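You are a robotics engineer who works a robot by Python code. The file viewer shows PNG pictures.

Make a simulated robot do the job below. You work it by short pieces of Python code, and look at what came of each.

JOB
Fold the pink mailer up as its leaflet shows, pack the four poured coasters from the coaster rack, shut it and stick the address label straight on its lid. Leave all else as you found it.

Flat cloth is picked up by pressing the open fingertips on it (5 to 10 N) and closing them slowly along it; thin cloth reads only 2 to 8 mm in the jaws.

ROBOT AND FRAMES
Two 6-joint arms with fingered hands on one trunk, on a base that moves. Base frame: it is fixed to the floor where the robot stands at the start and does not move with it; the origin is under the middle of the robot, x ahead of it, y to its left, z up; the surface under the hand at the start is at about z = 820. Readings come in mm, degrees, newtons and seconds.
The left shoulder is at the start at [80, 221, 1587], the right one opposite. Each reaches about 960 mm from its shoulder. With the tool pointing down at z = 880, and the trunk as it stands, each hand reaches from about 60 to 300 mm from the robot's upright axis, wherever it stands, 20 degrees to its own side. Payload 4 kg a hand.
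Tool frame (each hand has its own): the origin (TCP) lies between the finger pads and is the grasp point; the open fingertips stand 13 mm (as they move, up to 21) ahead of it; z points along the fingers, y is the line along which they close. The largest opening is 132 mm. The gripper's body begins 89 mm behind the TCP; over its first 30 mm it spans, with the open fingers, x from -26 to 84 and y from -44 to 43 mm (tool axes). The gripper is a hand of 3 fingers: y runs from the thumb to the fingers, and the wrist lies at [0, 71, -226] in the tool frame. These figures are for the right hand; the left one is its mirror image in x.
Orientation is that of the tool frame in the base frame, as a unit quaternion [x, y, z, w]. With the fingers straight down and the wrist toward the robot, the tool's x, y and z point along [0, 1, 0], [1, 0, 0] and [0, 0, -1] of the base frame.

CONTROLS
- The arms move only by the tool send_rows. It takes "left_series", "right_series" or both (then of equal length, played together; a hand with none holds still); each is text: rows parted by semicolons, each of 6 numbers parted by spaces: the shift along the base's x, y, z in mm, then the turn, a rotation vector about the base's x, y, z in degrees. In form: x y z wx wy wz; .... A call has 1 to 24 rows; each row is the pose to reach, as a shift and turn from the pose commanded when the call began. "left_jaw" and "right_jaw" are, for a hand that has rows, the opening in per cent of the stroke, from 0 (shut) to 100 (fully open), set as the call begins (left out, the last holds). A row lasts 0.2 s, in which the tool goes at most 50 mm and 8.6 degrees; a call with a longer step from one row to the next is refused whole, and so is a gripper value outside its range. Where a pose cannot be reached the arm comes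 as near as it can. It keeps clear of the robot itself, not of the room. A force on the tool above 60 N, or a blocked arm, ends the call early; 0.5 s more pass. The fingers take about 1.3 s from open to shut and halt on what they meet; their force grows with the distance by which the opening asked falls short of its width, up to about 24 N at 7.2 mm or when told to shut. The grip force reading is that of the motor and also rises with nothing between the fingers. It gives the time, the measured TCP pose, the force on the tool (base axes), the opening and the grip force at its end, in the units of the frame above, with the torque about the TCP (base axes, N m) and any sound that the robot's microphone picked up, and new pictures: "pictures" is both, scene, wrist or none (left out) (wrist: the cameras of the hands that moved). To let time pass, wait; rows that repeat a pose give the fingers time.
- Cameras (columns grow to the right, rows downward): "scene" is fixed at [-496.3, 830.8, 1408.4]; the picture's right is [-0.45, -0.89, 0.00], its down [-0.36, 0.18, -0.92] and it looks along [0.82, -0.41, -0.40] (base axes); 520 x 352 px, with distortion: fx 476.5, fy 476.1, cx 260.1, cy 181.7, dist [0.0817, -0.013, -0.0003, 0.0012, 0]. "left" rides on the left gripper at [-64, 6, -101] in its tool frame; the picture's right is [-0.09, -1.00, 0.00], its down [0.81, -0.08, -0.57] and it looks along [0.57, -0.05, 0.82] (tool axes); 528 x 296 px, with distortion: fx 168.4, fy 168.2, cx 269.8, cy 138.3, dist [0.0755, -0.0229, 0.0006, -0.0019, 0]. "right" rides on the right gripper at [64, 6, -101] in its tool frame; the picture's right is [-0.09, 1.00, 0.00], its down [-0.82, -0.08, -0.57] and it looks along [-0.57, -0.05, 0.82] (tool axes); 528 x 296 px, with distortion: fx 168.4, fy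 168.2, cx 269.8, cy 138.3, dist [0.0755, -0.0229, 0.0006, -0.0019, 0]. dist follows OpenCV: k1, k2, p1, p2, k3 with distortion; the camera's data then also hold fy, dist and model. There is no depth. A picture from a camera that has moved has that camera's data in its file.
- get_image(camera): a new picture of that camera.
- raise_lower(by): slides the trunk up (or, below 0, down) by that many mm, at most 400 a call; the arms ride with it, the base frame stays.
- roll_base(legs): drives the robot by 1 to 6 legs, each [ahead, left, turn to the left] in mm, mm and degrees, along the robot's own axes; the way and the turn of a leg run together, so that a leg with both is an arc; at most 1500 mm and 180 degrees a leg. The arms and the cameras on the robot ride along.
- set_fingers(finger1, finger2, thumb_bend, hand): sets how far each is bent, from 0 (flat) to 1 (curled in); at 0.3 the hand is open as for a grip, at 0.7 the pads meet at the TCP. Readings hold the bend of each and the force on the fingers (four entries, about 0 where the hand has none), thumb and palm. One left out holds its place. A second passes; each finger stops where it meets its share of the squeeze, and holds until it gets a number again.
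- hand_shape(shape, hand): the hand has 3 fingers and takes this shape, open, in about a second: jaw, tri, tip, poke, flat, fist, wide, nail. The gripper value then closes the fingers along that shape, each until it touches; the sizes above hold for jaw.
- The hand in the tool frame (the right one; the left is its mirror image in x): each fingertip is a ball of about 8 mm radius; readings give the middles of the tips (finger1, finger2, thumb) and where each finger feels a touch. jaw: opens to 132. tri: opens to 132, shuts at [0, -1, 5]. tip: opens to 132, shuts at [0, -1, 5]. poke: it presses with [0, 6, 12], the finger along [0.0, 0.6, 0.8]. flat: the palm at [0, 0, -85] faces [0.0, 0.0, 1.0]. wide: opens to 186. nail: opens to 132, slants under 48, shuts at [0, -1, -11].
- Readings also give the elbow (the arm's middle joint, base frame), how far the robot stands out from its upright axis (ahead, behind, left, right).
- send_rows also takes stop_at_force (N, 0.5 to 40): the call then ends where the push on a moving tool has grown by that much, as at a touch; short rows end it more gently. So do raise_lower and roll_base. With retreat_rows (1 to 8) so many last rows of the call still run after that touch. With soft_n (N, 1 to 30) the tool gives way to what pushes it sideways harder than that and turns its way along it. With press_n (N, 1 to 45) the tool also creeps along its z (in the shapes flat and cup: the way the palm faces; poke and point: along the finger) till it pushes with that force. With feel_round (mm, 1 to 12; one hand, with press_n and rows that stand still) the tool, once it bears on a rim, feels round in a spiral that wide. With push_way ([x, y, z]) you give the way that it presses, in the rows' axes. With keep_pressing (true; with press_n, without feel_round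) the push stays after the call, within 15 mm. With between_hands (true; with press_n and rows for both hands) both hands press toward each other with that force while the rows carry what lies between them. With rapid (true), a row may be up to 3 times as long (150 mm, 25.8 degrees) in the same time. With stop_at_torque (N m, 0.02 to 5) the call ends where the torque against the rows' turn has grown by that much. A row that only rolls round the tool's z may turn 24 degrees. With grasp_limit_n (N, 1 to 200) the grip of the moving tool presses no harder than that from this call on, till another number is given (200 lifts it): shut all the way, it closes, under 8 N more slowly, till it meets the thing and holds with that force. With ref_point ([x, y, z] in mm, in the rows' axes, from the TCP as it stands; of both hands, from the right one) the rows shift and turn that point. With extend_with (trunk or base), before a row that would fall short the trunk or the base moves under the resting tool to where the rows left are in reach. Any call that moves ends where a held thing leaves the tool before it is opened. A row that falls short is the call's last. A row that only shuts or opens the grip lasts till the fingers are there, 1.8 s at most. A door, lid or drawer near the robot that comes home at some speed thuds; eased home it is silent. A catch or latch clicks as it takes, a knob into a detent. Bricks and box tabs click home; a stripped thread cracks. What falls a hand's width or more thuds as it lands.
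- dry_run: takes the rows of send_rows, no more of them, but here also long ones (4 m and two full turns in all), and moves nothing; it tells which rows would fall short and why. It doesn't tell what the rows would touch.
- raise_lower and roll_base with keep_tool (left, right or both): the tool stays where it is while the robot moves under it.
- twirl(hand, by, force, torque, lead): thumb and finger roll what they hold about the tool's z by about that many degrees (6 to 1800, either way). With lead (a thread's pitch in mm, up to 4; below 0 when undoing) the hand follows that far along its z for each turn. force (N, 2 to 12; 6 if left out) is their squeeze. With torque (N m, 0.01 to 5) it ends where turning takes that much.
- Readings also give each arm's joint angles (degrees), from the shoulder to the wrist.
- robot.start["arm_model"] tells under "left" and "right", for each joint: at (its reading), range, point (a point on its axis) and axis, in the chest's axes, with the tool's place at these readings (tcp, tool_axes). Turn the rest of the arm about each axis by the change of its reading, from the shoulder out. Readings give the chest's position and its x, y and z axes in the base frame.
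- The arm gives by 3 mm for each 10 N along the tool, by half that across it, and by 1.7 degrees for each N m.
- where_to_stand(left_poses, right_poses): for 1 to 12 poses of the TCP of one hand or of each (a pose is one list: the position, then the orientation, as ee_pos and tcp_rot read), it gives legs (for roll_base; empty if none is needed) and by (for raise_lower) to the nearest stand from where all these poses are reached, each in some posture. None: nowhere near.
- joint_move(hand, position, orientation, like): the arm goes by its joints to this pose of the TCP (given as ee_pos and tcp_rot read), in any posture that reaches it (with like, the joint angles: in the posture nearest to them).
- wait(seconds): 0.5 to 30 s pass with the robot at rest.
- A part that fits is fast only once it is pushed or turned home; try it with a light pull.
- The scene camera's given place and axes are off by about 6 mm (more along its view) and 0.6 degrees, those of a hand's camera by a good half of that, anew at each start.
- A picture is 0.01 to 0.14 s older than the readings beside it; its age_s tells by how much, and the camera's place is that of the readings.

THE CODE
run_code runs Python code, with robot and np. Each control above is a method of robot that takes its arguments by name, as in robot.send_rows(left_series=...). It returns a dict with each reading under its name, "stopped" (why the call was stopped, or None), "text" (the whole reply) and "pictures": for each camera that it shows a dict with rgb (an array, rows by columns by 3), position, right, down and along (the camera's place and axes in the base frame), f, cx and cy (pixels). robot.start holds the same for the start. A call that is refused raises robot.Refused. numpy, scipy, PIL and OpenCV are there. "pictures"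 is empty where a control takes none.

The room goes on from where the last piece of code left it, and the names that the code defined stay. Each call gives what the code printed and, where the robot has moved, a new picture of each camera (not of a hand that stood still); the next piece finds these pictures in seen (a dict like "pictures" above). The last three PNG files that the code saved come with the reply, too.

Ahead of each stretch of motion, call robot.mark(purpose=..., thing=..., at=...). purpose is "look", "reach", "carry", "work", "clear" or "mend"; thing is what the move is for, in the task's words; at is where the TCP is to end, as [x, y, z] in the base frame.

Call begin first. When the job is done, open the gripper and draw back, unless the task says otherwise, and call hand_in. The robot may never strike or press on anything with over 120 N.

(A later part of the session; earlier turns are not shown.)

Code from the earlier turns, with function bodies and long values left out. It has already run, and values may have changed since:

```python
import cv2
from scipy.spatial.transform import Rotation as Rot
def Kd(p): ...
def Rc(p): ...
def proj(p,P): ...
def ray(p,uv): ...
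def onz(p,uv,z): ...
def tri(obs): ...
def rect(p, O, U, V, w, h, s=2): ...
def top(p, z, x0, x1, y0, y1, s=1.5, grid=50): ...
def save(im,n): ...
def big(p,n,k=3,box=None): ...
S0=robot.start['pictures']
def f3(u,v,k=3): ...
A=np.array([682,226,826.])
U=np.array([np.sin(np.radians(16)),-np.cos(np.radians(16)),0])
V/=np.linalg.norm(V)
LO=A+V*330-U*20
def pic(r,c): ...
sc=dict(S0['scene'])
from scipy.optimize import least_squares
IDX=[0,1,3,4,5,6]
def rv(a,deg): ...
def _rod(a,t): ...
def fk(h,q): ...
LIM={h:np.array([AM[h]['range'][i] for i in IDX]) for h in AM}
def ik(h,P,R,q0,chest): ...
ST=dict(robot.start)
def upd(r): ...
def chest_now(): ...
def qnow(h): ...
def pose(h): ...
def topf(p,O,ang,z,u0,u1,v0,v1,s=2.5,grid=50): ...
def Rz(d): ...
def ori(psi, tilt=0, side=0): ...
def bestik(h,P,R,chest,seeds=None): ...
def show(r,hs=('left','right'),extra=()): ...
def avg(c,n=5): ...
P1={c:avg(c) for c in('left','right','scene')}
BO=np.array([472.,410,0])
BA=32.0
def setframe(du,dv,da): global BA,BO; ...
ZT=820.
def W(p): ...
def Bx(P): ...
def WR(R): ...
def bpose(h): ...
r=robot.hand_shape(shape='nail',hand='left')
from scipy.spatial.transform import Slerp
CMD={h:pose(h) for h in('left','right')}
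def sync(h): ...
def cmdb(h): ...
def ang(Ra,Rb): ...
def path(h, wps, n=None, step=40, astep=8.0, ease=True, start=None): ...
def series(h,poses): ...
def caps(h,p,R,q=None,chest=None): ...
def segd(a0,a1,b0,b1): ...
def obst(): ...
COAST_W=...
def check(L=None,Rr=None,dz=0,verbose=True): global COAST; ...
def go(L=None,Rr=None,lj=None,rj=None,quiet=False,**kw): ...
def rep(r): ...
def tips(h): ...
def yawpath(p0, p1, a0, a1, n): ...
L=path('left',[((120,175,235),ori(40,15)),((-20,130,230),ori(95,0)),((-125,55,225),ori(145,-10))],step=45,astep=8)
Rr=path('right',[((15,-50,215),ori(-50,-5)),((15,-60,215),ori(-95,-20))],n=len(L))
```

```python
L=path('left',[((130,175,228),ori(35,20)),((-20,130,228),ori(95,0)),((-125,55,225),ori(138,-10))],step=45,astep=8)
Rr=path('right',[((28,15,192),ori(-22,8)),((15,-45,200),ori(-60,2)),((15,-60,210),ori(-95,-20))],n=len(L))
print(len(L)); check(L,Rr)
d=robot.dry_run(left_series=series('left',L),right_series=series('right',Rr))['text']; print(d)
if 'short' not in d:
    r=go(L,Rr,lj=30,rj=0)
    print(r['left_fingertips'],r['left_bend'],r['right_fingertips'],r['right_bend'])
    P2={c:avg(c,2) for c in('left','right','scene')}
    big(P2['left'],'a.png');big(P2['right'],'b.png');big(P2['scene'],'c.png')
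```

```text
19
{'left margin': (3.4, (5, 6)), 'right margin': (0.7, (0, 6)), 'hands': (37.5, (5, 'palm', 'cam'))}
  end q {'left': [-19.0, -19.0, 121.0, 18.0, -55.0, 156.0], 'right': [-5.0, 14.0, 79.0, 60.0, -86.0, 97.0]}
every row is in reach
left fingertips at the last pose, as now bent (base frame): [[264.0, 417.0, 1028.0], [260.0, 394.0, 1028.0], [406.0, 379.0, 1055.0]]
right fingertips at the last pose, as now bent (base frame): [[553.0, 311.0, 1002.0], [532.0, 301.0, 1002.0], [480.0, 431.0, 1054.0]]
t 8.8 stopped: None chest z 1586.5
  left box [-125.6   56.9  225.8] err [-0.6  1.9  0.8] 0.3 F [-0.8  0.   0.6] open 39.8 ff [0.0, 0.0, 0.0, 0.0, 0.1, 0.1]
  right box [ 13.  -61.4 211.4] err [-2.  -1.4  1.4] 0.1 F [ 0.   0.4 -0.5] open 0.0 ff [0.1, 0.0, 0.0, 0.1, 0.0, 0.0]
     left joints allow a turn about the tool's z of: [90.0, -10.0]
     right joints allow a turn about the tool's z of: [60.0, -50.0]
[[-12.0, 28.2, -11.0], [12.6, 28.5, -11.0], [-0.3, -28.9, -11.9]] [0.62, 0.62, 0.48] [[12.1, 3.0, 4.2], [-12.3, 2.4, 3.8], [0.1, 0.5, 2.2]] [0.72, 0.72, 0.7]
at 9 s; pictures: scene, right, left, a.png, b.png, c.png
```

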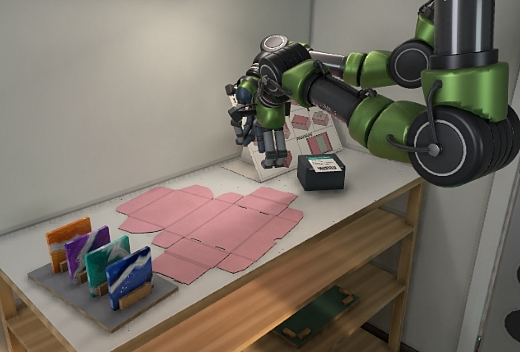

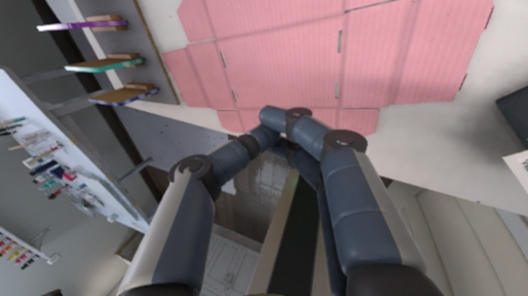

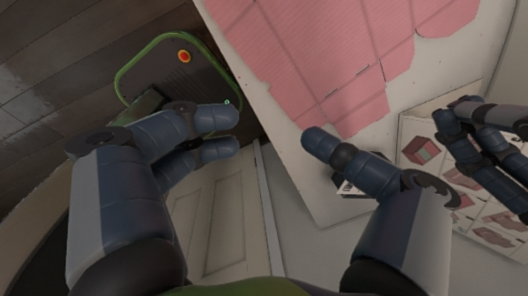

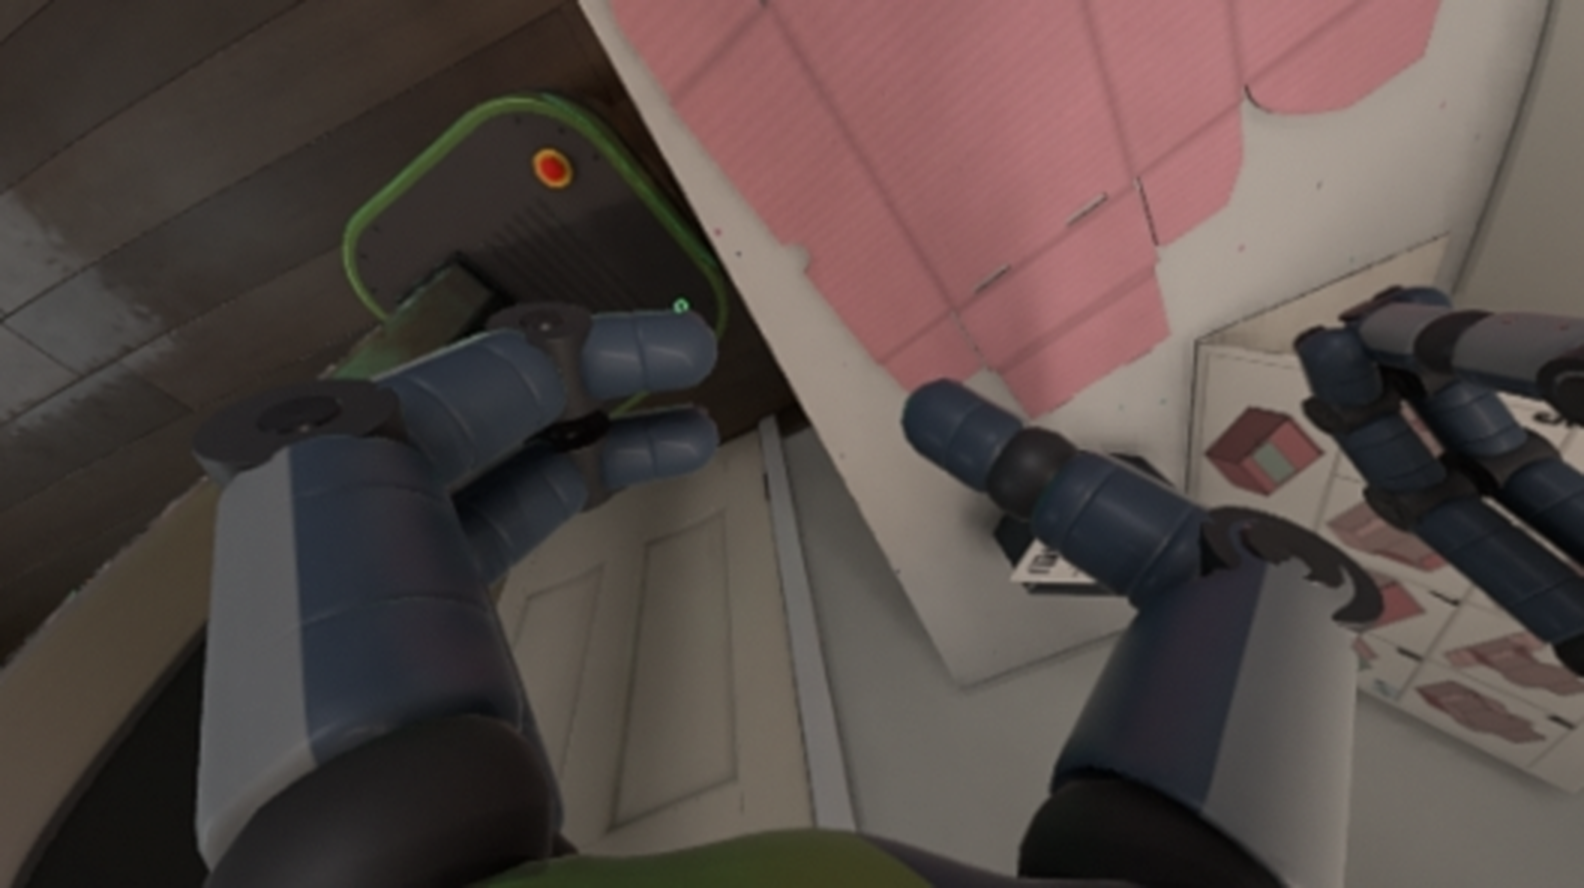

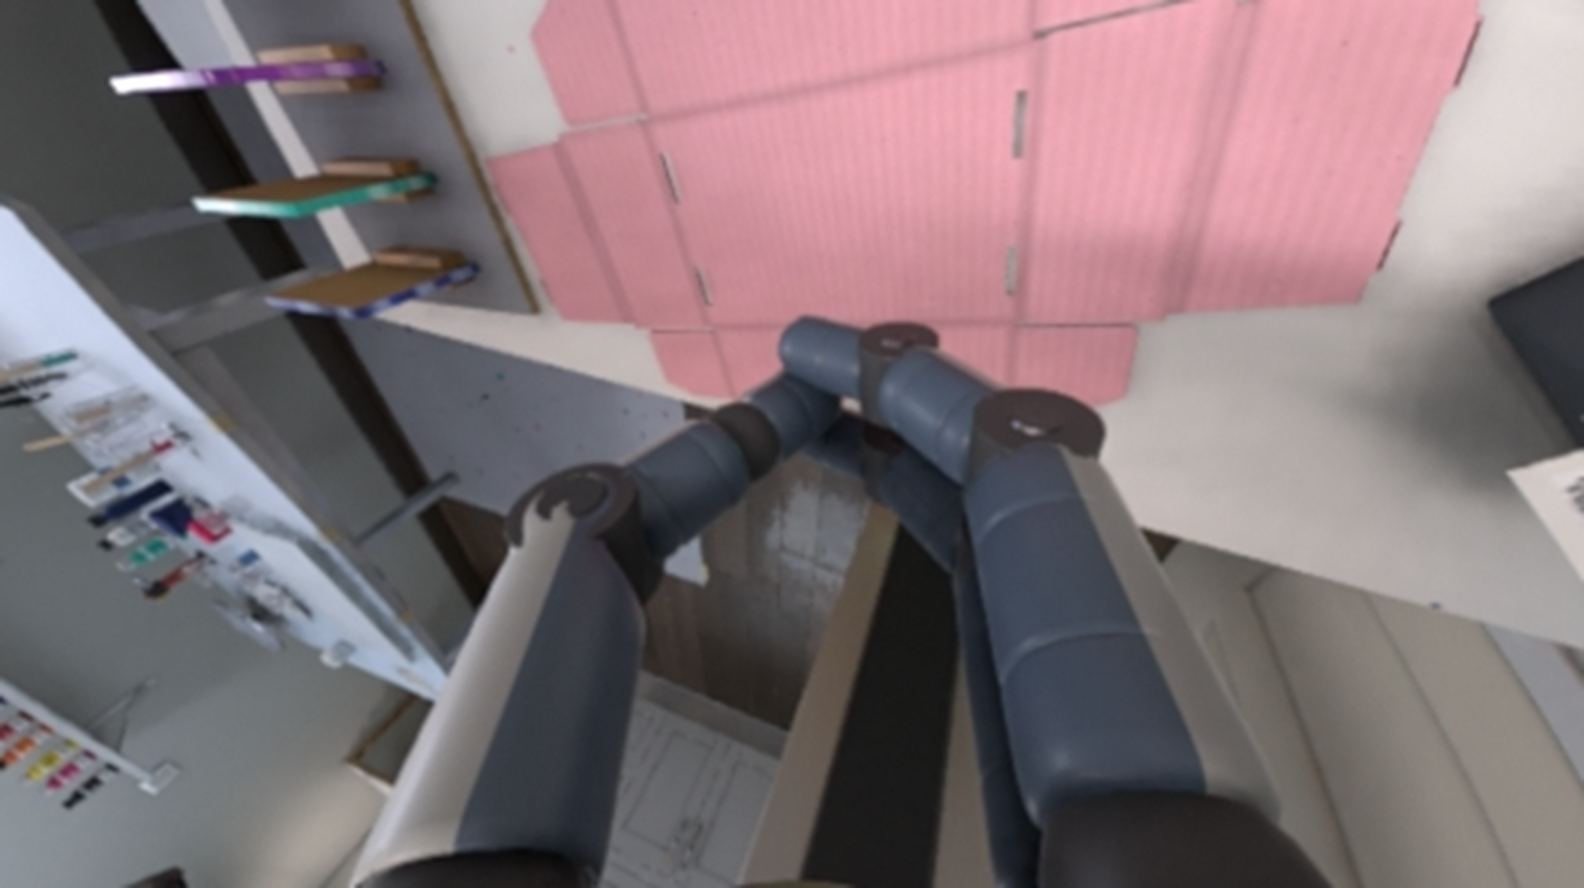

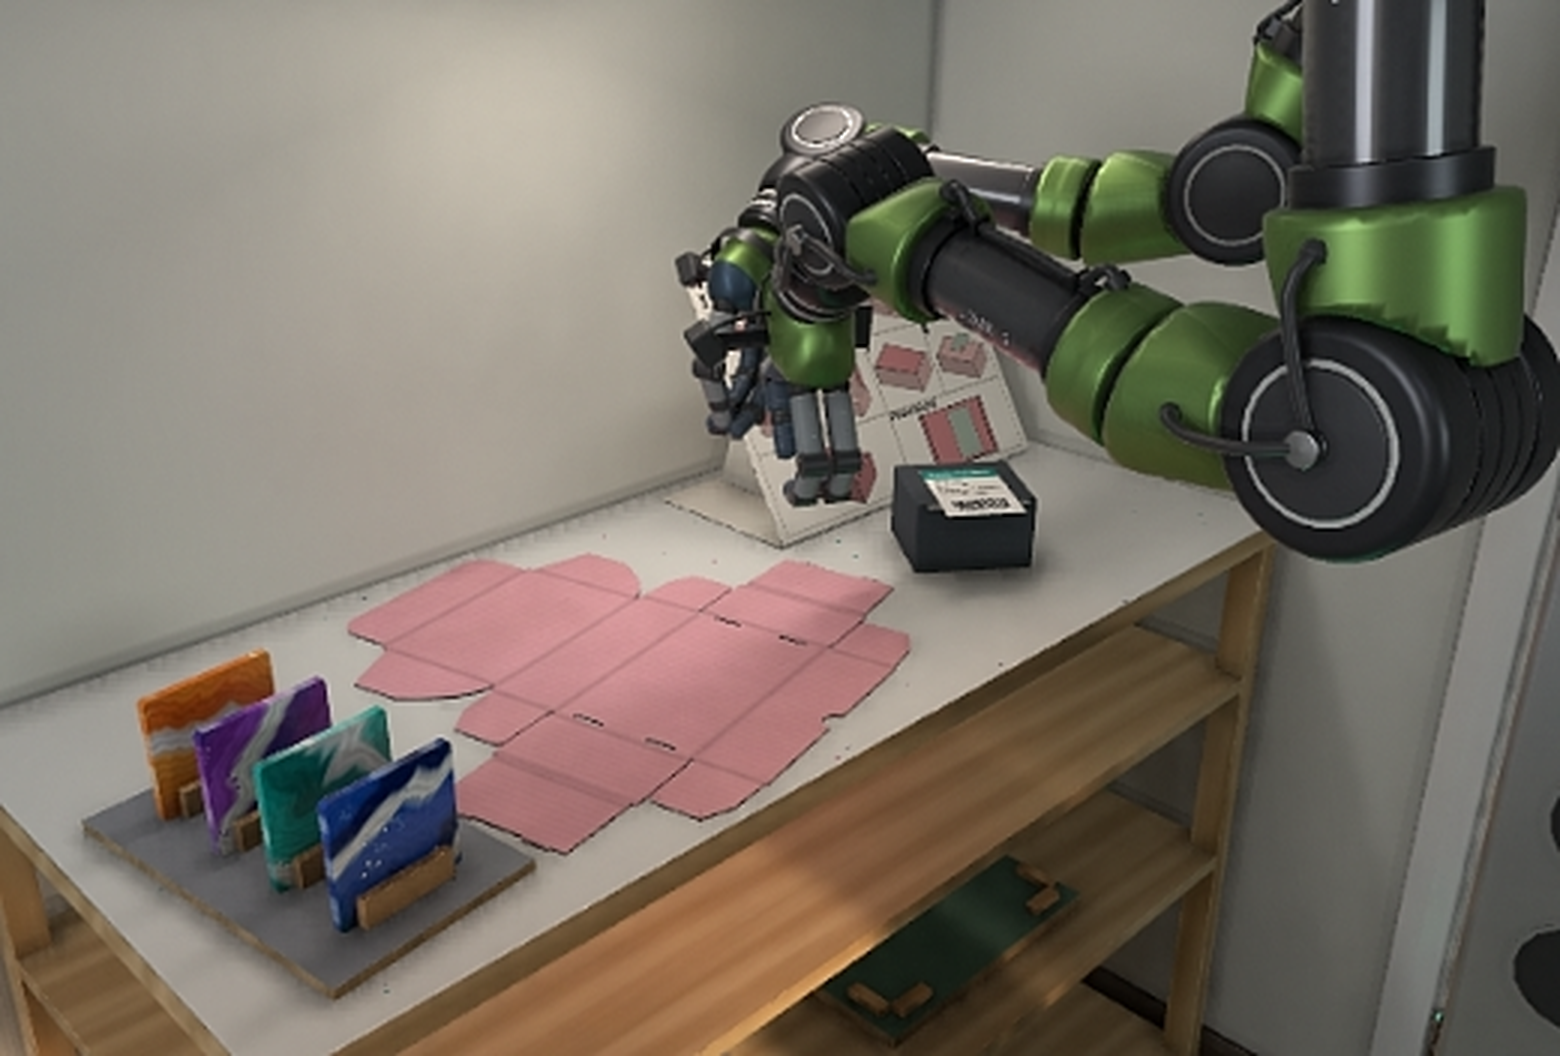

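```python
def fingerplane(p,h,x,s=7,ps=None):
    P,R=ps or pose(h)
    O=P+R@np.array([x,-100,-80])
    im=rect(p,O,R[:,1],R[:,2],200,110,s).copy()
    for y in range(-100,100,10):
        for z in range(-80,30,10):
            cv2.drawMarker(im,(int((y+100)*s),int((z+80)*s)),(255,255,0),cv2.MARKER_CROSS,9 if (y%50==0 and z%50==0) else 3)
        cv2.putText(im,str(y),(int((y+100)*s)-10,12),0,0.4,(255,255,0),1)
    for z in range(-80,30,10): cv2.putText(im,str(z),(2,int((z+80)*s)+4),0,0.4,(255,255,0),1)
    for t in ST[h+'_fingertips']: cv2.circle(im,(int((t[1]+100)*s),int((t[2]+80)*s)),8*s,(255,0,0),1)
    return im
save(fingerplane(P2['left'],'left',-12),'a.png')
save(fingerplane(P2['left'],'left',0),'b.png')
save(fingerplane(P2['right'],'right',12),'c.png')
```

```text
at 9 s; pictures: a.png, b.png, c.png
```

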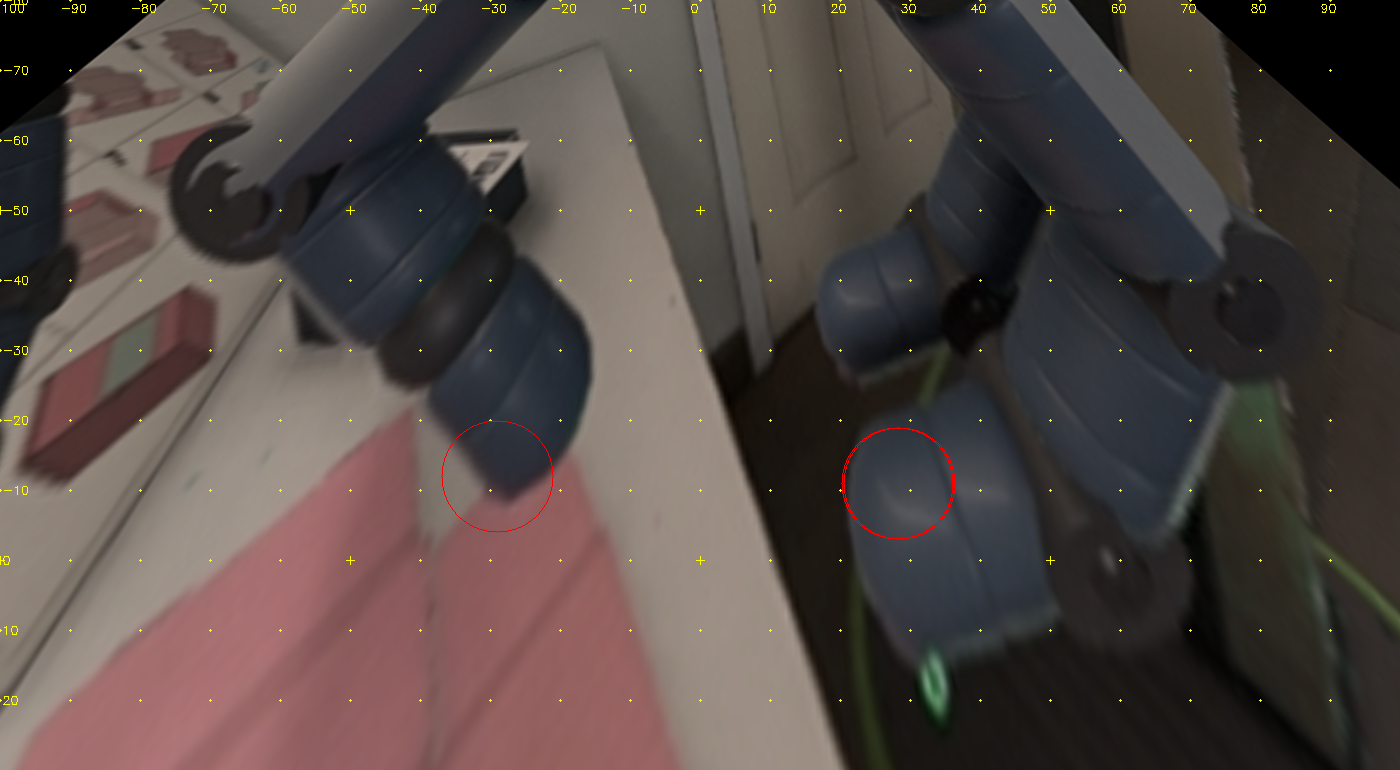

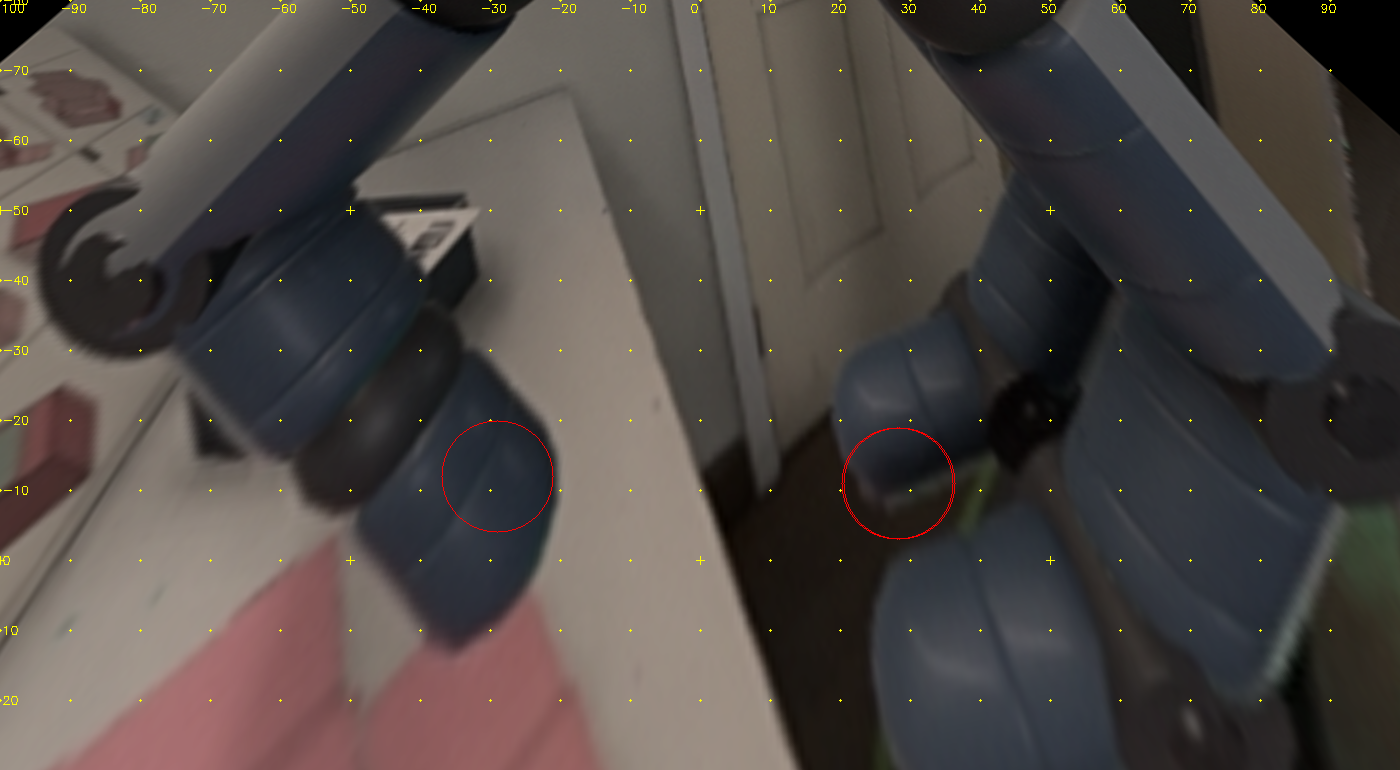

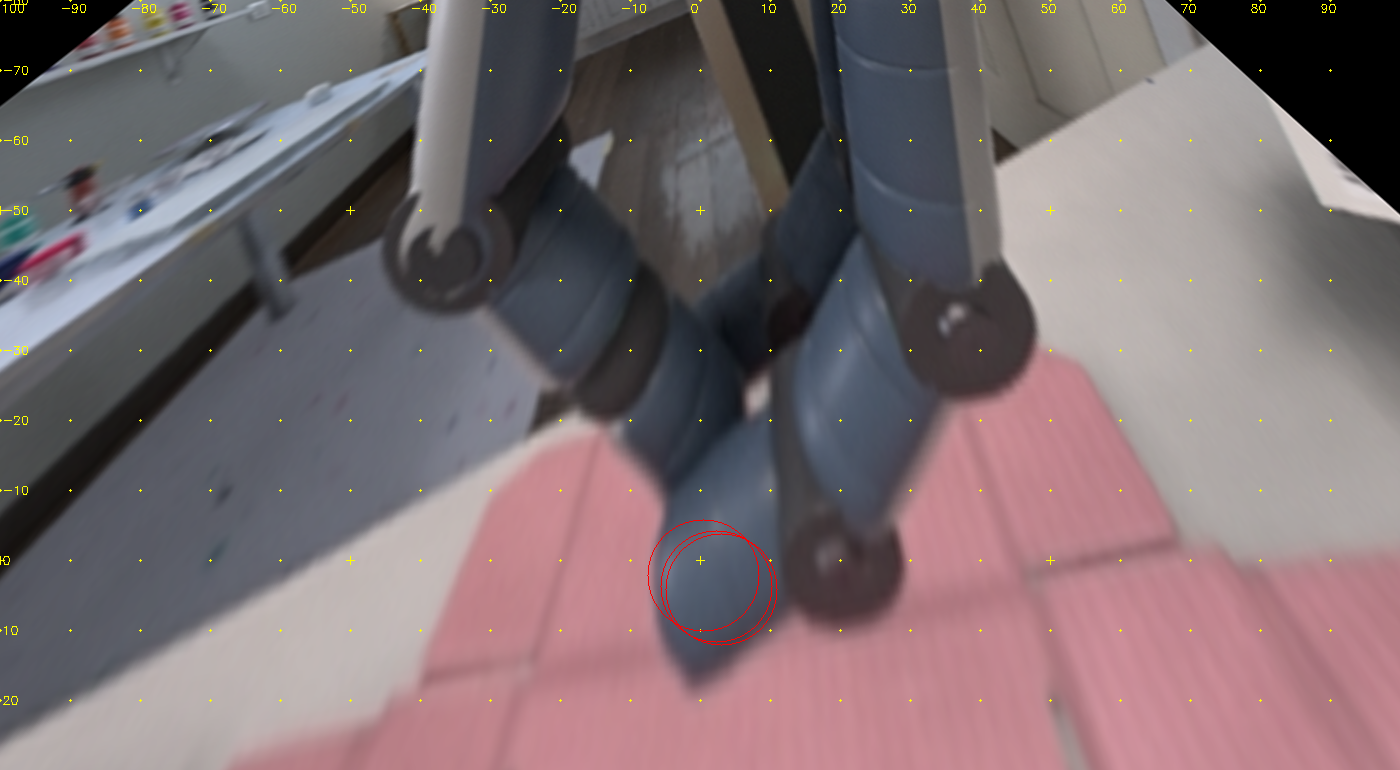

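```python
robot.mark(purpose='reach',thing='pink mailer',at=list(W([25,-70,14])))
r=robot.raise_lower(by=-150); upd(r)
for h in CMD: CMD[h]=(CMD[h][0]+[0,0,-150],CMD[h][1])
rep(r)
NAIL=np.array([-12,22.0,-1.5])   # left finger1 nail edge, tool frame (guess)
def tcp_for(pt,R,off): return np.array(pt,float)-R@np.array(off,float)
RL=ori(138,-5,2); RR=ori(-95,-15)
L=path('left',[(tcp_for((-145,72,14),RL,NAIL),RL)],n=4)
Rr=path('right',[((25,-70,28),RR)],n=4)
check(L,Rr)
r=go(L,Rr)
P3={c:avg(c,2) for c in('left','right')}
def topb(p,z,u0,u1,v0,v1,s=4,grid=20): return topf(p,BO,BA,ZT+z,u0,u1,v0,v1,s,grid)
save(topb(P3['left'],2,-180,90,-130,190),'a.png')
save(topb(P3['right'],2,-100,170,-200,120),'b.png')
```

```text
t 11.7 stopped: None chest z 1436.1
  left box [-125.9   57.    76.1] err [-0.9  2.   1.1] 0.4 F [-0.2 -0.3 -0.4] open 39.8 ff [0.0, 0.1, 0.0, 0.0, 0.0, 0.0]
  right box [ 12.  -61.6  62.9] err [-3.  -1.6  2.9] 0.1 F [0.1 0.3 0.5] open 0.0 ff [0.1, 0.1, 0.1, 0.1, 0.0, 0.0]
{'left margin': (15.4, (3, 7)), 'right margin': (29.6, (0, 6))}
  end q {'left': [-20.0, -17.0, 111.0, 18.0, -52.0, 157.0], 'right': [-6.0, 17.0, 72.0, 55.0, -83.0, 94.0]}
t 13.2 stopped: None chest z 1436.3
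  left box [-138.    49.6   14.3] err [-1.3  1.3 -0.5] 0.2 F [-0.2  0.  -0.4] open 39.8 ff [0.1, 0.1, 0.0, 0.0, 0.0, 0.0]
  right box [ 21.9 -72.1  30.4] err [-3.1 -2.1  2.4] 0.4 F [-0.5 -0.2  0.6] open 0.0 ff [0.0, 0.0, 0.0, 0.0, 0.0, 0.0]
     left joints allow a turn about the tool's z of: [100.0, -10.0]
     right joints allow a turn about the tool's z of: [60.0, -60.0]
at 14 s; pictures: scene, right, left, a.png, b.png
```

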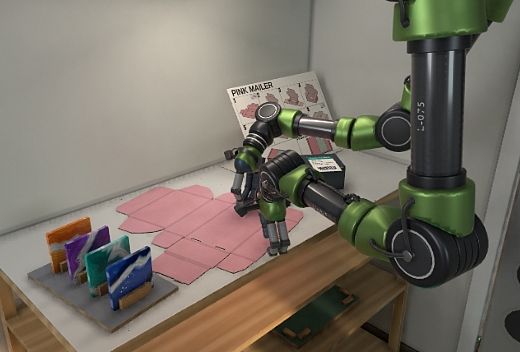

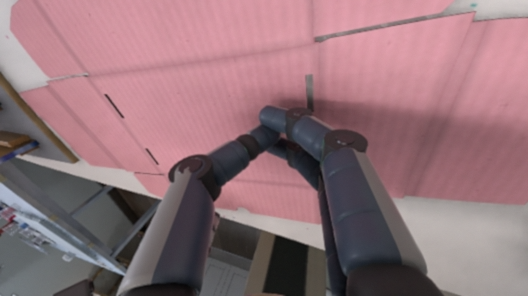

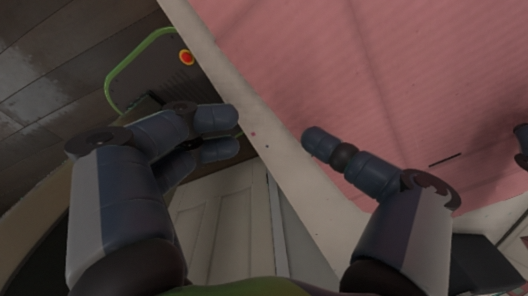

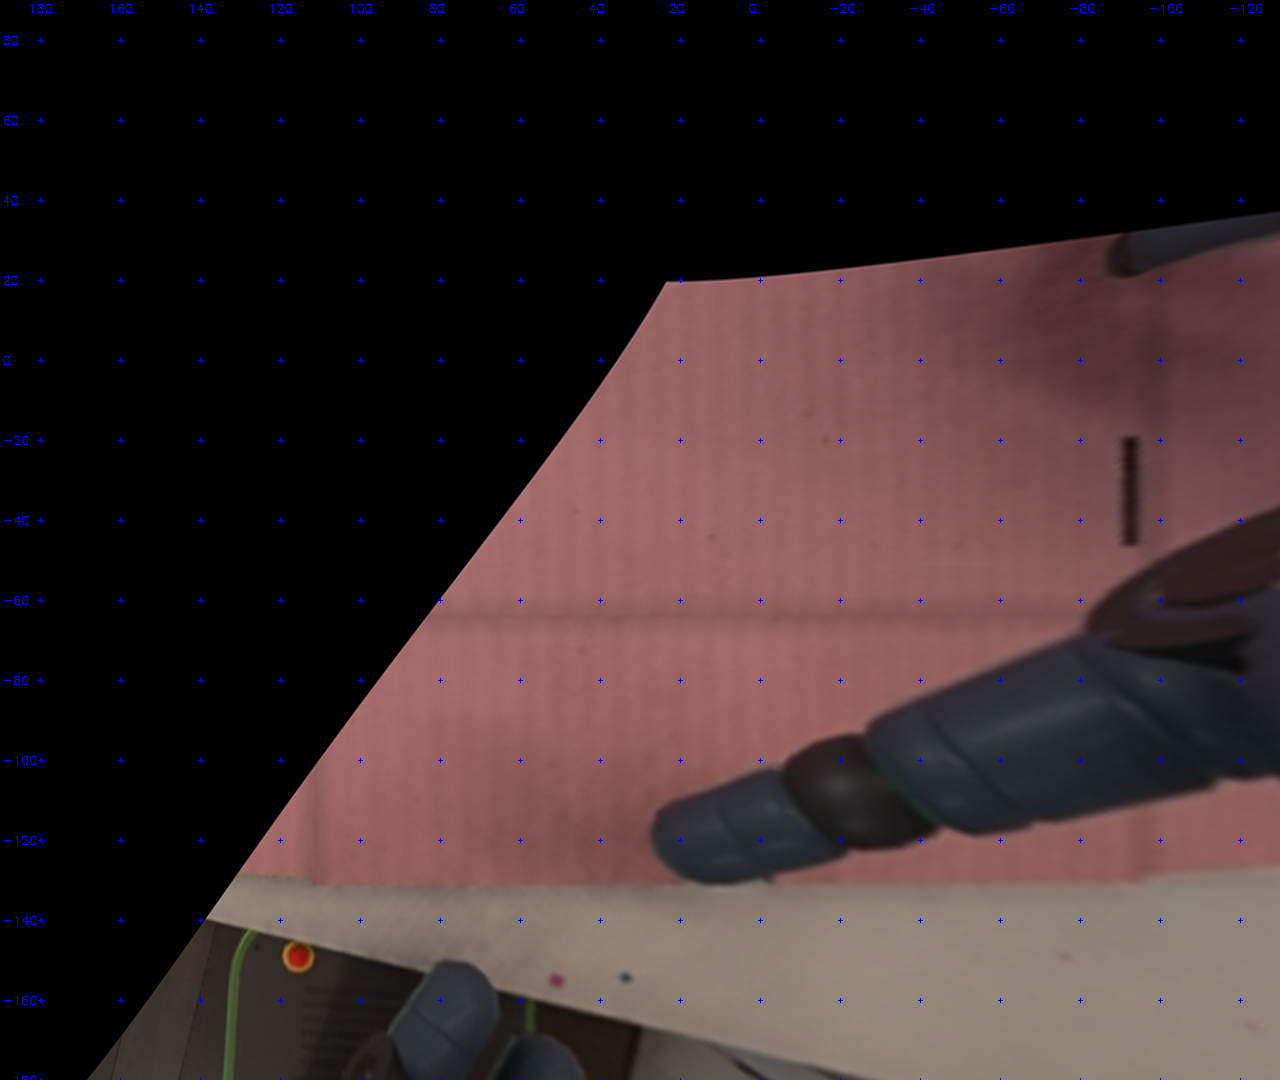

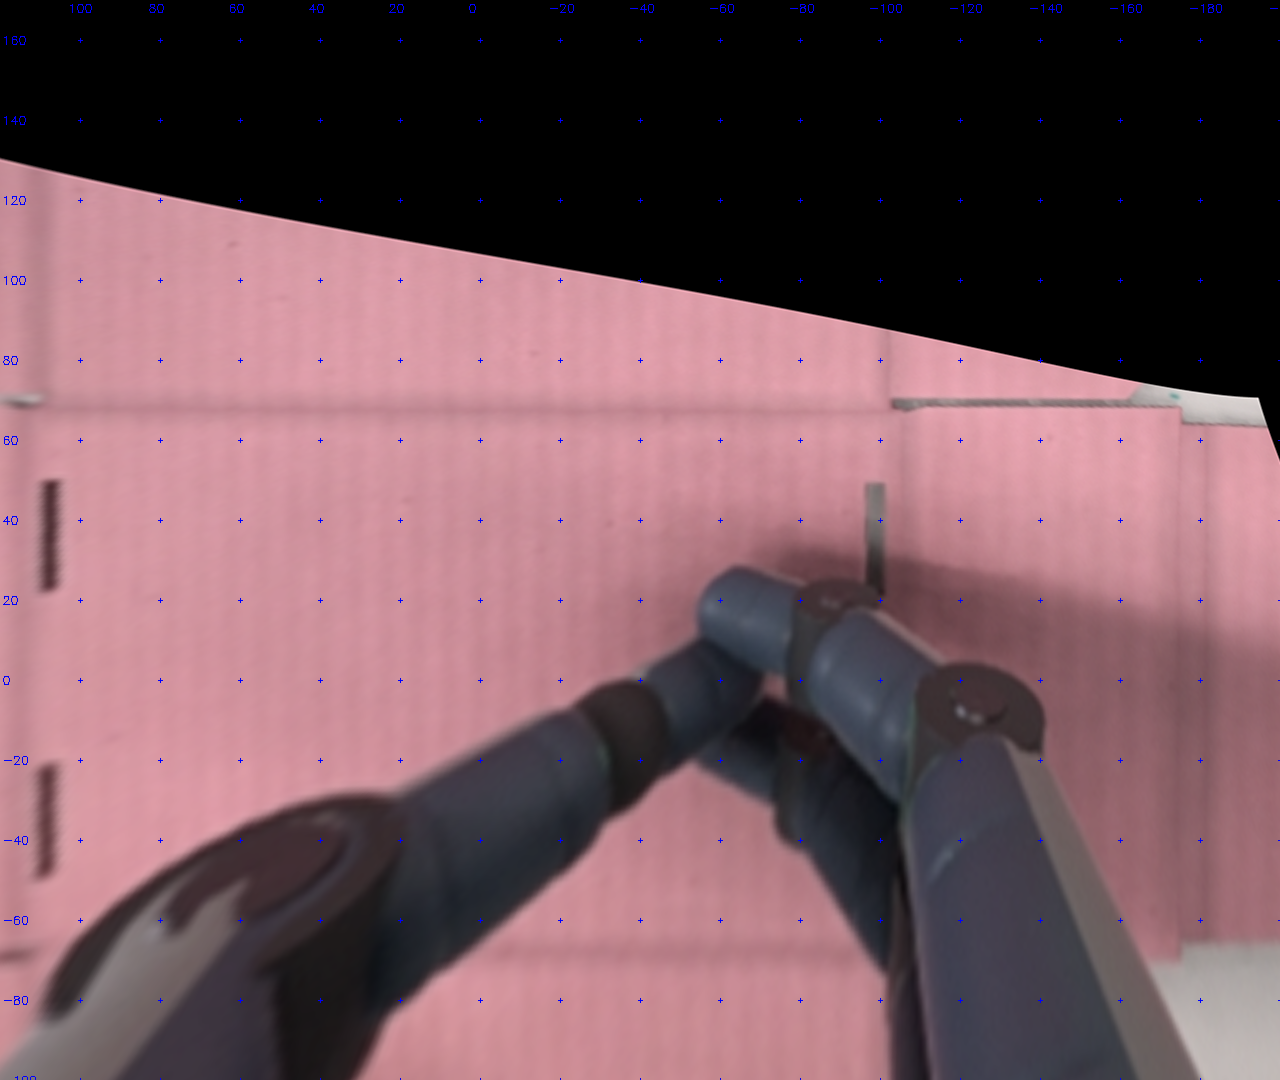

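```python
sync('left');sync('right')
p,R=cmdb('right')
r=go(None,path('right',[(p+[0,0,-22],R)],n=6),stop_at_force=7)
print(r['text'].split('right_finger forces')[1][:300])
p,R=cmdb('left')
r=go(path('left',[(p+[2,0,-20],R)],n=8),None,stop_at_force=2.5)
print(r['left_fingertips'],tips('left'),tips('right'))
```

```text
t 17.5 stopped: stopped in row 6 (right hand): the force on the tool changed by as much as was asked; the commanded pose now lies on the row's line, as far along as the tool got chest z 1436.2
  left box [-137.7   49.8   14. ] err [ 0.3  0.2 -0.3] 0.0 F [-0.4  0.1 -0.5] open 39.8 ff [0.1, 0.1, 0.0, 0.0, 0.1, 0.0]
  right box [ 25.3 -70.9  15.3] err [0. 0. 0.] 0.0 F [ 0.4 -0.8  1. ] open 0.0 ff [0.1, 0.0, 0.1, 0.1, 0.1, 0.0]
     right joints allow a turn about the tool's z of: [70.0, -70.0]
     stopped in row 6 (right hand): the force on the tool changed by as much as was asked; the commanded pose now lies on the row's line, as far along as the tool got
: [0.1, 0.0, 0.1, 0.1, 0.1, 0.0]
right_fingertips: [[11.5, 1.9, 3.4], [-12.2, 1.9, 2.8], [0.4, 1.2, 0.5]]
right_joint angles: [-5.8, 16.4, 0.0, 71.1, 55.3, -82.5, 92.0]
right_elbow: [298.5, 59.9, 1089.7]
right joints allow a turn about the tool's z of: [70.0, -70.0]
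trunk travel left (down, up): [-6
t 19.6 stopped: stopped in row 8 (left hand): the force on the tool changed by as much as was asked; the commanded pose now lies on the row's line, as far along as the tool got chest z 1436.3
  left box [-135.3   49.4    0.5] err [0. 0. 0.] 0.0 F [-0.9 -1.5 -0.7] open 39.9 ff [0.4, 0.1, 0.0, 0.0, 0.0, 0.0]
  right box [ 24.8 -70.7  15.3] err [-0.5  0.2  0. ] 0.0 F [-0.1  0.9  0.3] open 0.0 ff [0.0, 0.0, 0.1, 0.1, 0.1, 0.0]
     left_touch: [[-16.6, 23.6, -2.7], -, -]
     left joints allow a turn about the tool's z of: [100.0, -10.0]
     stopped in row 8 (left hand): the force on the tool changed by as much as was asked; the commanded pose now lies on the row's line, as far along as the tool got
[[-12.0, 28.2, -11.0], [12.6, 28.5, -11.0], [-0.3, -28.9, -11.9]] [[-148.60131828   77.9652166     8.68703646]
 [-165.32508487   59.93941379    9.48457293]
 [-114.19907876   31.30009599   14.76671033]] [[ 36.16075911 -72.68537399  11.55415959]
 [ 12.54053801 -70.71594739  12.06063169]
 [ 25.08845109 -71.77824633  14.5022292 ]]
at 20 s; pictures: scene, right, left
```

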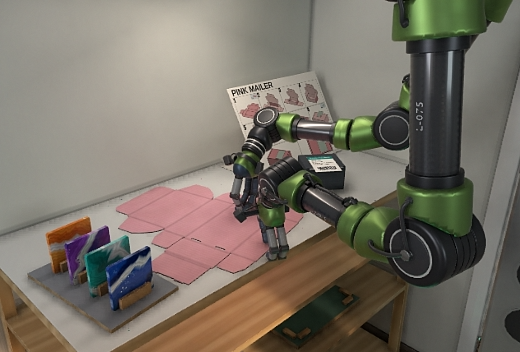

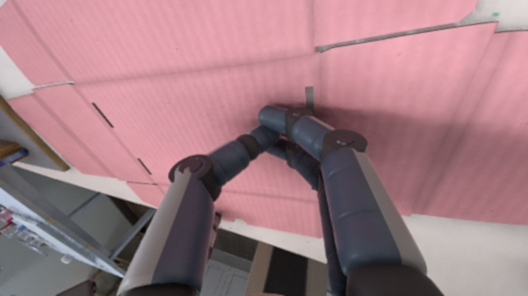

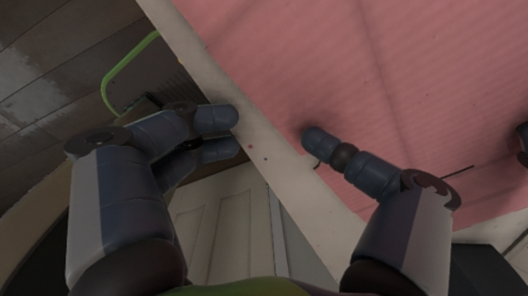

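```python
from scipy.ndimage import map_coordinates, gaussian_filter1d
P4={c:avg(c,3) for c in('left','right')}
views=[('scene',sc),('left',S0['left']),('left',P1['left']),('right',P1['right']),('left',P2['left']),('right',P2['right']),('left',P3['left']),('right',P3['right']),('left',P4['left']),('right',P4['right'])]
G=dict(a=108,b=66.5,Hf=69,Hb=68.5,e=104.5,eo=166.5,et=131.5,s1=177,s2=184,si0=63,si1=61,so=249,lid=265,w=96.5,wo=156,tk=327,tv=93,sl=102,w0=258,w1=238)
def segs(g):
    S=[]
    for s in(1,-1):
        for t in(1,-1):
            S+=[('e',(t*(g['b']+5),s*g['eo']),(t*(g['b']+44),s*g['eo'])),('e',(t*g['et'],s*112),(t*(g['et']-1.5),s*138)),
                ('e',(t*g['si0'],s*188),(t*g['si1'],s*245)),('c',(t*72,s*g['e']),(t*128,s*g['e'])),('s',(t*26,s*g['sl']),(t*44,s*g['sl']))]
        S+=[('e',(-g['b']-g['Hf'],s*18),(-g['b']-g['Hf'],s*100)),('e',(-18,s*g['so']),(18,s*g['so'])),('e',(196,s*g['wo']),(234,s*g['wo'])),('e',(272,s*g['tv']),(300,s*g['tv'])),
            ('e',(g['w0'],s*102),(g['w1'],s*152)),('c',(s*g['b'],-98),(s*g['b'],98)),('c',(-17,s*g['a']),(17,s*g['a'])),('c',(142,s*g['w']),(252,s*g['w'])),('c',(-58,s*(g['s1']+g['s2'])/2),(58,s*(g['s1']+g['s2'])/2))]
    S+=[('e',(g['tk'],-68),(g['tk'],68)),('c',(g['lid'],-88),(g['lid'],88)),('c',(g['b']+g['Hb'],-90),(g['b']+g['Hb'],90))]
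    return S
CAL={c:np.zeros(6) for c in('scene','left','right')}
def cal(p,c,x=None):
    x=CAL[c] if x is None else x
    q=dict(p); R=Rc(p); R2=Rot.from_rotvec(np.radians(x[3:])).as_matrix()@R
    q['position']=np.array(p['position'])+x[:3]@R; q['right'],q['down'],q['along']=R2; return q
keys=list(G); G0=dict(G)
def unpack(x):
    g={k:G0[k]+x[21+i] for i,k in enumerate(keys)}
    return x[:3],{'scene':x[3:9],'left':x[9:15],'right':x[15:21]},g
def mpts(x):
    bp,cs,g=unpack(x); out=[]
    for k,a,b in segs(g):
        n=max(2,int(np.linalg.norm(np.subtract(segs(G0)[len(out)][2],segs(G0)[len(out)][1]))/8))
        t=np.linspace(0,1,n)[:,None]; P=np.array(a)*(1-t)+np.array(b)*t
        P=np.c_[P,np.full(n,2.4 if k!='e' else 2.0)]@Rz(bp[2]).T+[bp[0],bp[1],0]
        out.append((k,BO+P@Rz(BA).T+[0,0,ZT]))
    return out
def measure(x,rng):
    bp,cs,g=unpack(x); M=mpts(x); obs=[]; off=np.r_[0,np.cumsum([len(m[1]) for m in M])]
    for vi,(c,p) in enumerate(views):
        q=cal(p,c,cs[c]); im=p['rgb'].astype(float); lum=im.sum(2); pk=(im[...,0]-im[...,1])/(lum+30)*3
        for si,(k,P) in enumerate(M):
            uv=proj(q,P); d=P[-1]-P[0]; d/=np.linalg.norm(d); nn=np.array([-d[1],d[0],0])
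            for j in range(len(P)):
                if not(4<uv[j,0]<im.shape[1]-5 and 4<uv[j,1]<im.shape[0]-5): continue
                s=np.arange(-rng-3,rng+3.01,0.25); line=proj(q,P[j]+s[:,None]*nn)
                if line.min()<0: continue
                f=lambda a: map_coordinates(a,[line[:,1],line[:,0]],order=1,mode='nearest')
                pp=f(pk); ll=f(lum)
                if k=='e':
                    if min(ll[0],ll[-1])<0.62*ll.max() or max(pp[0],pp[-1])<0.2 or min(pp[0],pp[-1])>0.15: continue
                    sc_=np.abs(gaussian_filter1d(f(im[...,0]-im[...,1]),3,order=1))
                else:
                    if min(pp[0],pp[-1])<0.2 or (k=='c' and pp.min()<0.18): continue
                    sc_=gaussian_filter1d(ll if k=='c' else f(im[...,0]-im[...,1]),7,order=2,mode='nearest')
                i=sc_[12:-12].argmax()+12
                if i in(12,len(s)-13): continue
                t=proj(q,P[j]+d)-uv[j]; t/=np.linalg.norm(t)
                obs.append((vi,off[si]+j,*line[i],-t[1],t[0]))
    return np.array(obs)
def resid(x,obs):
    bp,cs,g=unpack(x); Pall=np.vstack([m[1] for m in mpts(x)]); r=[]
    for vi,(c,p) in enumerate(views):
        o=obs[obs[:,0]==vi]; uv=proj(cal(p,c,cs[c]),Pall[o[:,1].astype(int)])
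        r.append(((uv-o[:,2:4])*o[:,4:6]).sum(1)/1.0)
    sig=np.r_[10,10,2,[8]*3,[.7]*3,[3]*3,[.4]*3,[3]*3,[.4]*3,[4]*len(keys)]
    return np.r_[np.concatenate(r),1.5*x/sig]
x=np.zeros(21+len(keys))
# first guess for the scene camera: shift so that the blank centre matches
x[3:6]=Rc(sc)@(np.array([470,412,0])-np.array([487-2,413+3,0]))
for rng in(8,6,4,3):
    obs=measure(x,rng); s=least_squares(resid,x,args=(obs,),loss='soft_l1',f_scale=0.7,max_nfev=15); x=s.x
    print(rng,len(obs),np.median(np.abs(s.fun)))
bp,cs,g=unpack(x); print(bp,{k:np.round(v,2) for k,v in cs.items()},{k:round(v,1) for k,v in g.items()})
for vi in range(len(views)): print(vi,(obs[:,0]==vi).sum(),np.round(np.median(np.abs(s.fun[:len(obs)][obs[:,0]==vi])),2))
```

```text
8 1355 0.28701222109496566
6 1401 0.2587660659999744
4 1408 0.24825185652118073
3 1395 0.24680771290354542
[2.16889955 2.7260717  0.12769825] {'scene': array([ -4.77,  -1.66, -10.55,   0.26,  -0.55,   0.25]), 'left': array([1.32, 3.29, 1.14, 0.05, 0.04, 0.09]), 'right': array([ 0.67, -2.68,  0.6 ,  0.05, -0.23,  0.29])} {'a': np.float64(108.2), 'b': np.float64(66.6), 'Hf': np.float64(68.2), 'Hb': np.float64(67.1), 'e': np.float64(105.1), 'eo': np.float64(166.7), 'et': np.float64(132.3), 's1': np.float64(180.5), 's2': np.float64(187.5), 'si0': np.float64(63.7), 'si1': np.float64(61.0), 'so': np.float64(249.2), 'lid': np.float64(263.2), 'w': np.float64(96.6), 'wo': np.float64(156.3), 'tk': np.float64(325.8), 'tv': np.float64(92.1), 'sl': np.float64(101.9), 'w0': np.float64(257.7), 'w1': np.float64(238.6)}
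0 304 0.12
1 185 0.24
2 44 0.64
3 218 0.22
4 149 0.21
5 141 0.32
6 52 0.35
7 116 0.36
8 56 0.4
9 130 0.48
at 22 s; pictures: none, as the robot has not moved
```

```python
CAL.update(cs); setframe(bp[0],bp[1],bp[2]); ZT=820.4
G.update({k:float(v) for k,v in g.items()}); G['s1']=176.3; G['s2']=183.
def cam(c,n=2): return cal(avg(c,n),c)
NAIL=np.array([-16.6,23.6,-2.7])
def pt(h,off):
    p,R=bpose(h); return p+R@np.array(off,float)
print(pt('left',NAIL))
sync('left');sync('right')
robot.mark(purpose='work',thing='front wall of the pink mailer',at=list(W([-126,47,0])))
p,R=cmdb('left'); n0=p+R@NAIL
L=[(p+[0,0,-0.5],R),(p+[0,0,-1.0],R)]+[(p+[d,0,-1.0],R) for d in np.linspace(2,-132.5-n0[0],6)]
pr,Rr_=cmdb('right')
Rr=[(pr+[0,0,-2.5],Rr_),(pr+[0,0,-5],Rr_)]
r=go(L,Rr)
print(pt('left',NAIL),r['left_fingertips'])
pl=cam('left'); big(pl,'a.png',8,(170,70,350,190))
```

```text
[-143.77962158   75.22812469    0.25318689]
t 24.3 stopped: None chest z 1437.3
  left box [-128.1   48.1   -1.4] err [-2.   1.2 -0.5] 0.0 F [-0.9  0.6  2.7] open 40.2 ff [2.2, 0.0, 0.1, 0.0, 0.1, 0.1]
  right box [ 22.3 -73.9  14.4] err [-0.1 -0.4  4.5] 0.3 F [-1.7  1.2 10.2] open 0.0 ff [0.0, 0.0, 0.0, 0.0, 0.0, 0.1]
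     left_touch: [[-15.8, 23.6, -2.6], -, -]
     left joints allow a turn about the tool's z of: [100.0, -10.0]
     right joints allow a turn about the tool's z of: [70.0, -70.0]
[-134.46784653   76.40746577   -1.24681311] [[-12.0, 28.2, -11.0], [12.6, 28.5, -11.0], [-0.3, -28.9, -11.9]]
at 24 s; pictures: scene, left, a.png
```

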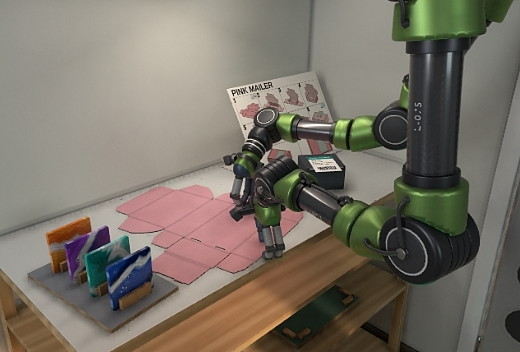

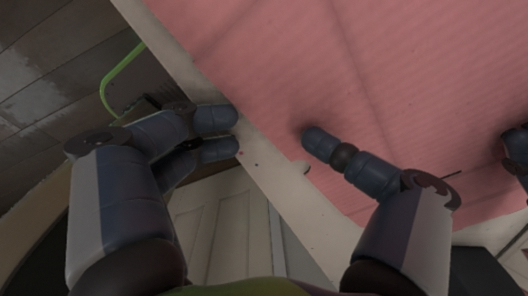

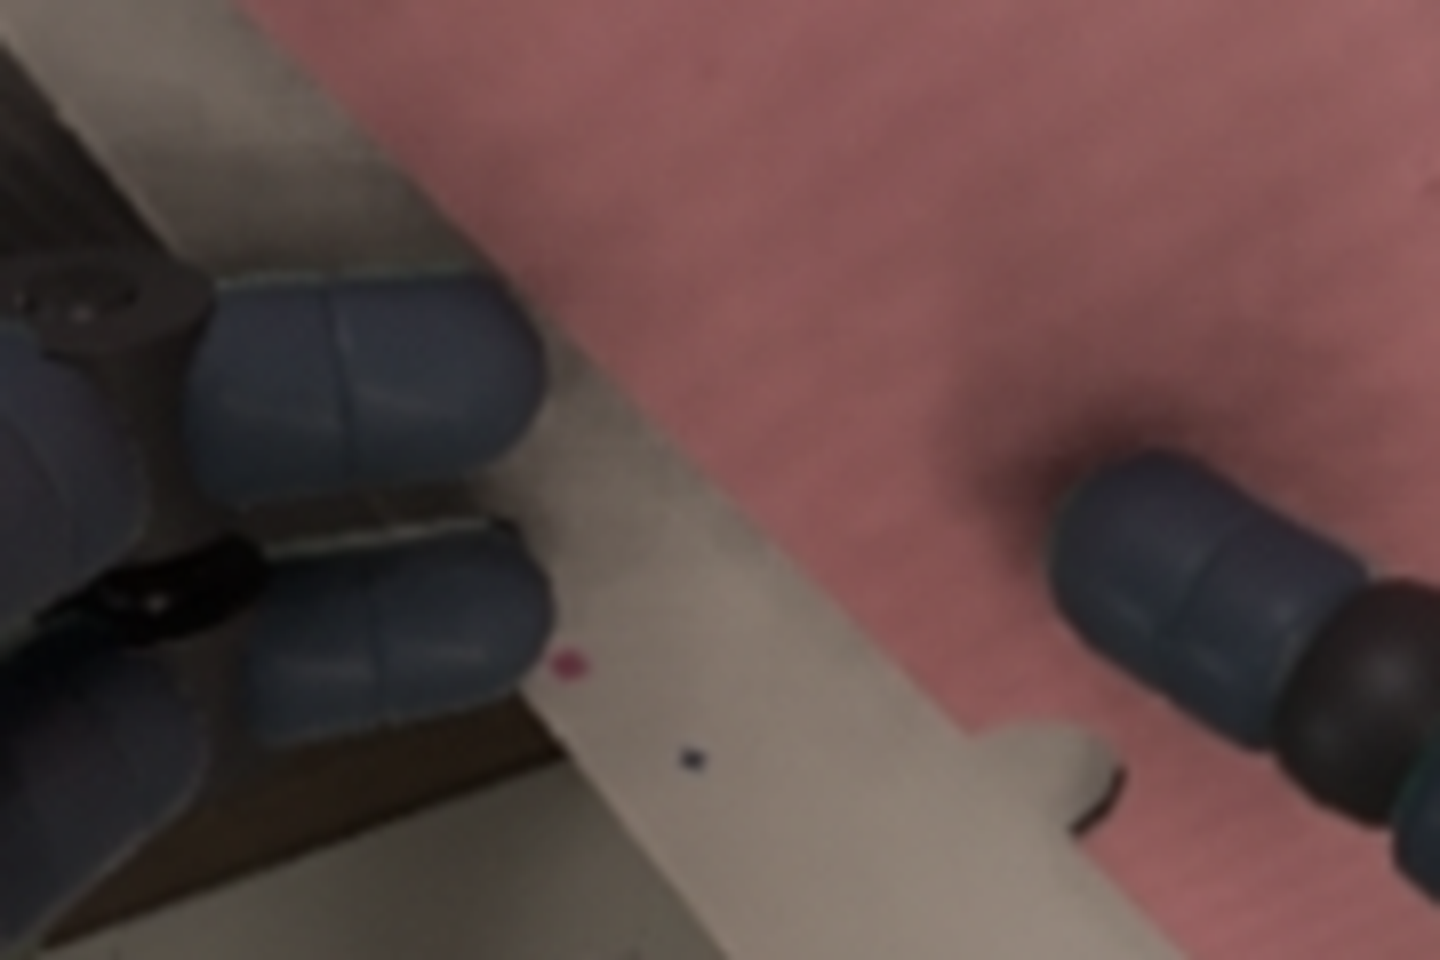

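```python
p,R=cmdb('left')
r=go([(p+[d,0,0],R) for d in(1,2,3,3)])
print(pt('left',NAIL),r['left_fingertips'])
pl=cam('left'); big(pl,'a.png',8,(170,70,350,190))
```

```text
t 25.4 stopped: None chest z 1437.3
  left box [-127.1   47.9   -0.2] err [-4.   0.9  0.7] 0.2 F [-2.9  0.   2.2] open 39.8 ff [4.4, 0.0, 0.0, 0.0, 0.0, 0.0]
  right box [ 22.5 -73.9  14.4] err [ 0.1 -0.4  4.5] 0.3 F [-1.2  1.   9.9] open 0.0 ff [0.1, 0.0, 0.0, 0.0, 0.1, 0.0]
     left_touch: [[-15.7, 24.8, -2.4], -, -]
     left joints allow a turn about the tool's z of: [100.0, -10.0]
[-1.33539760e+02  7.61181378e+01  9.71276663e-03] [[-11.5, 28.0, -10.1], [12.6, 28.5, -11.0], [-0.3, -28.9, -11.9]]
at 25 s; pictures: scene, a.png
```

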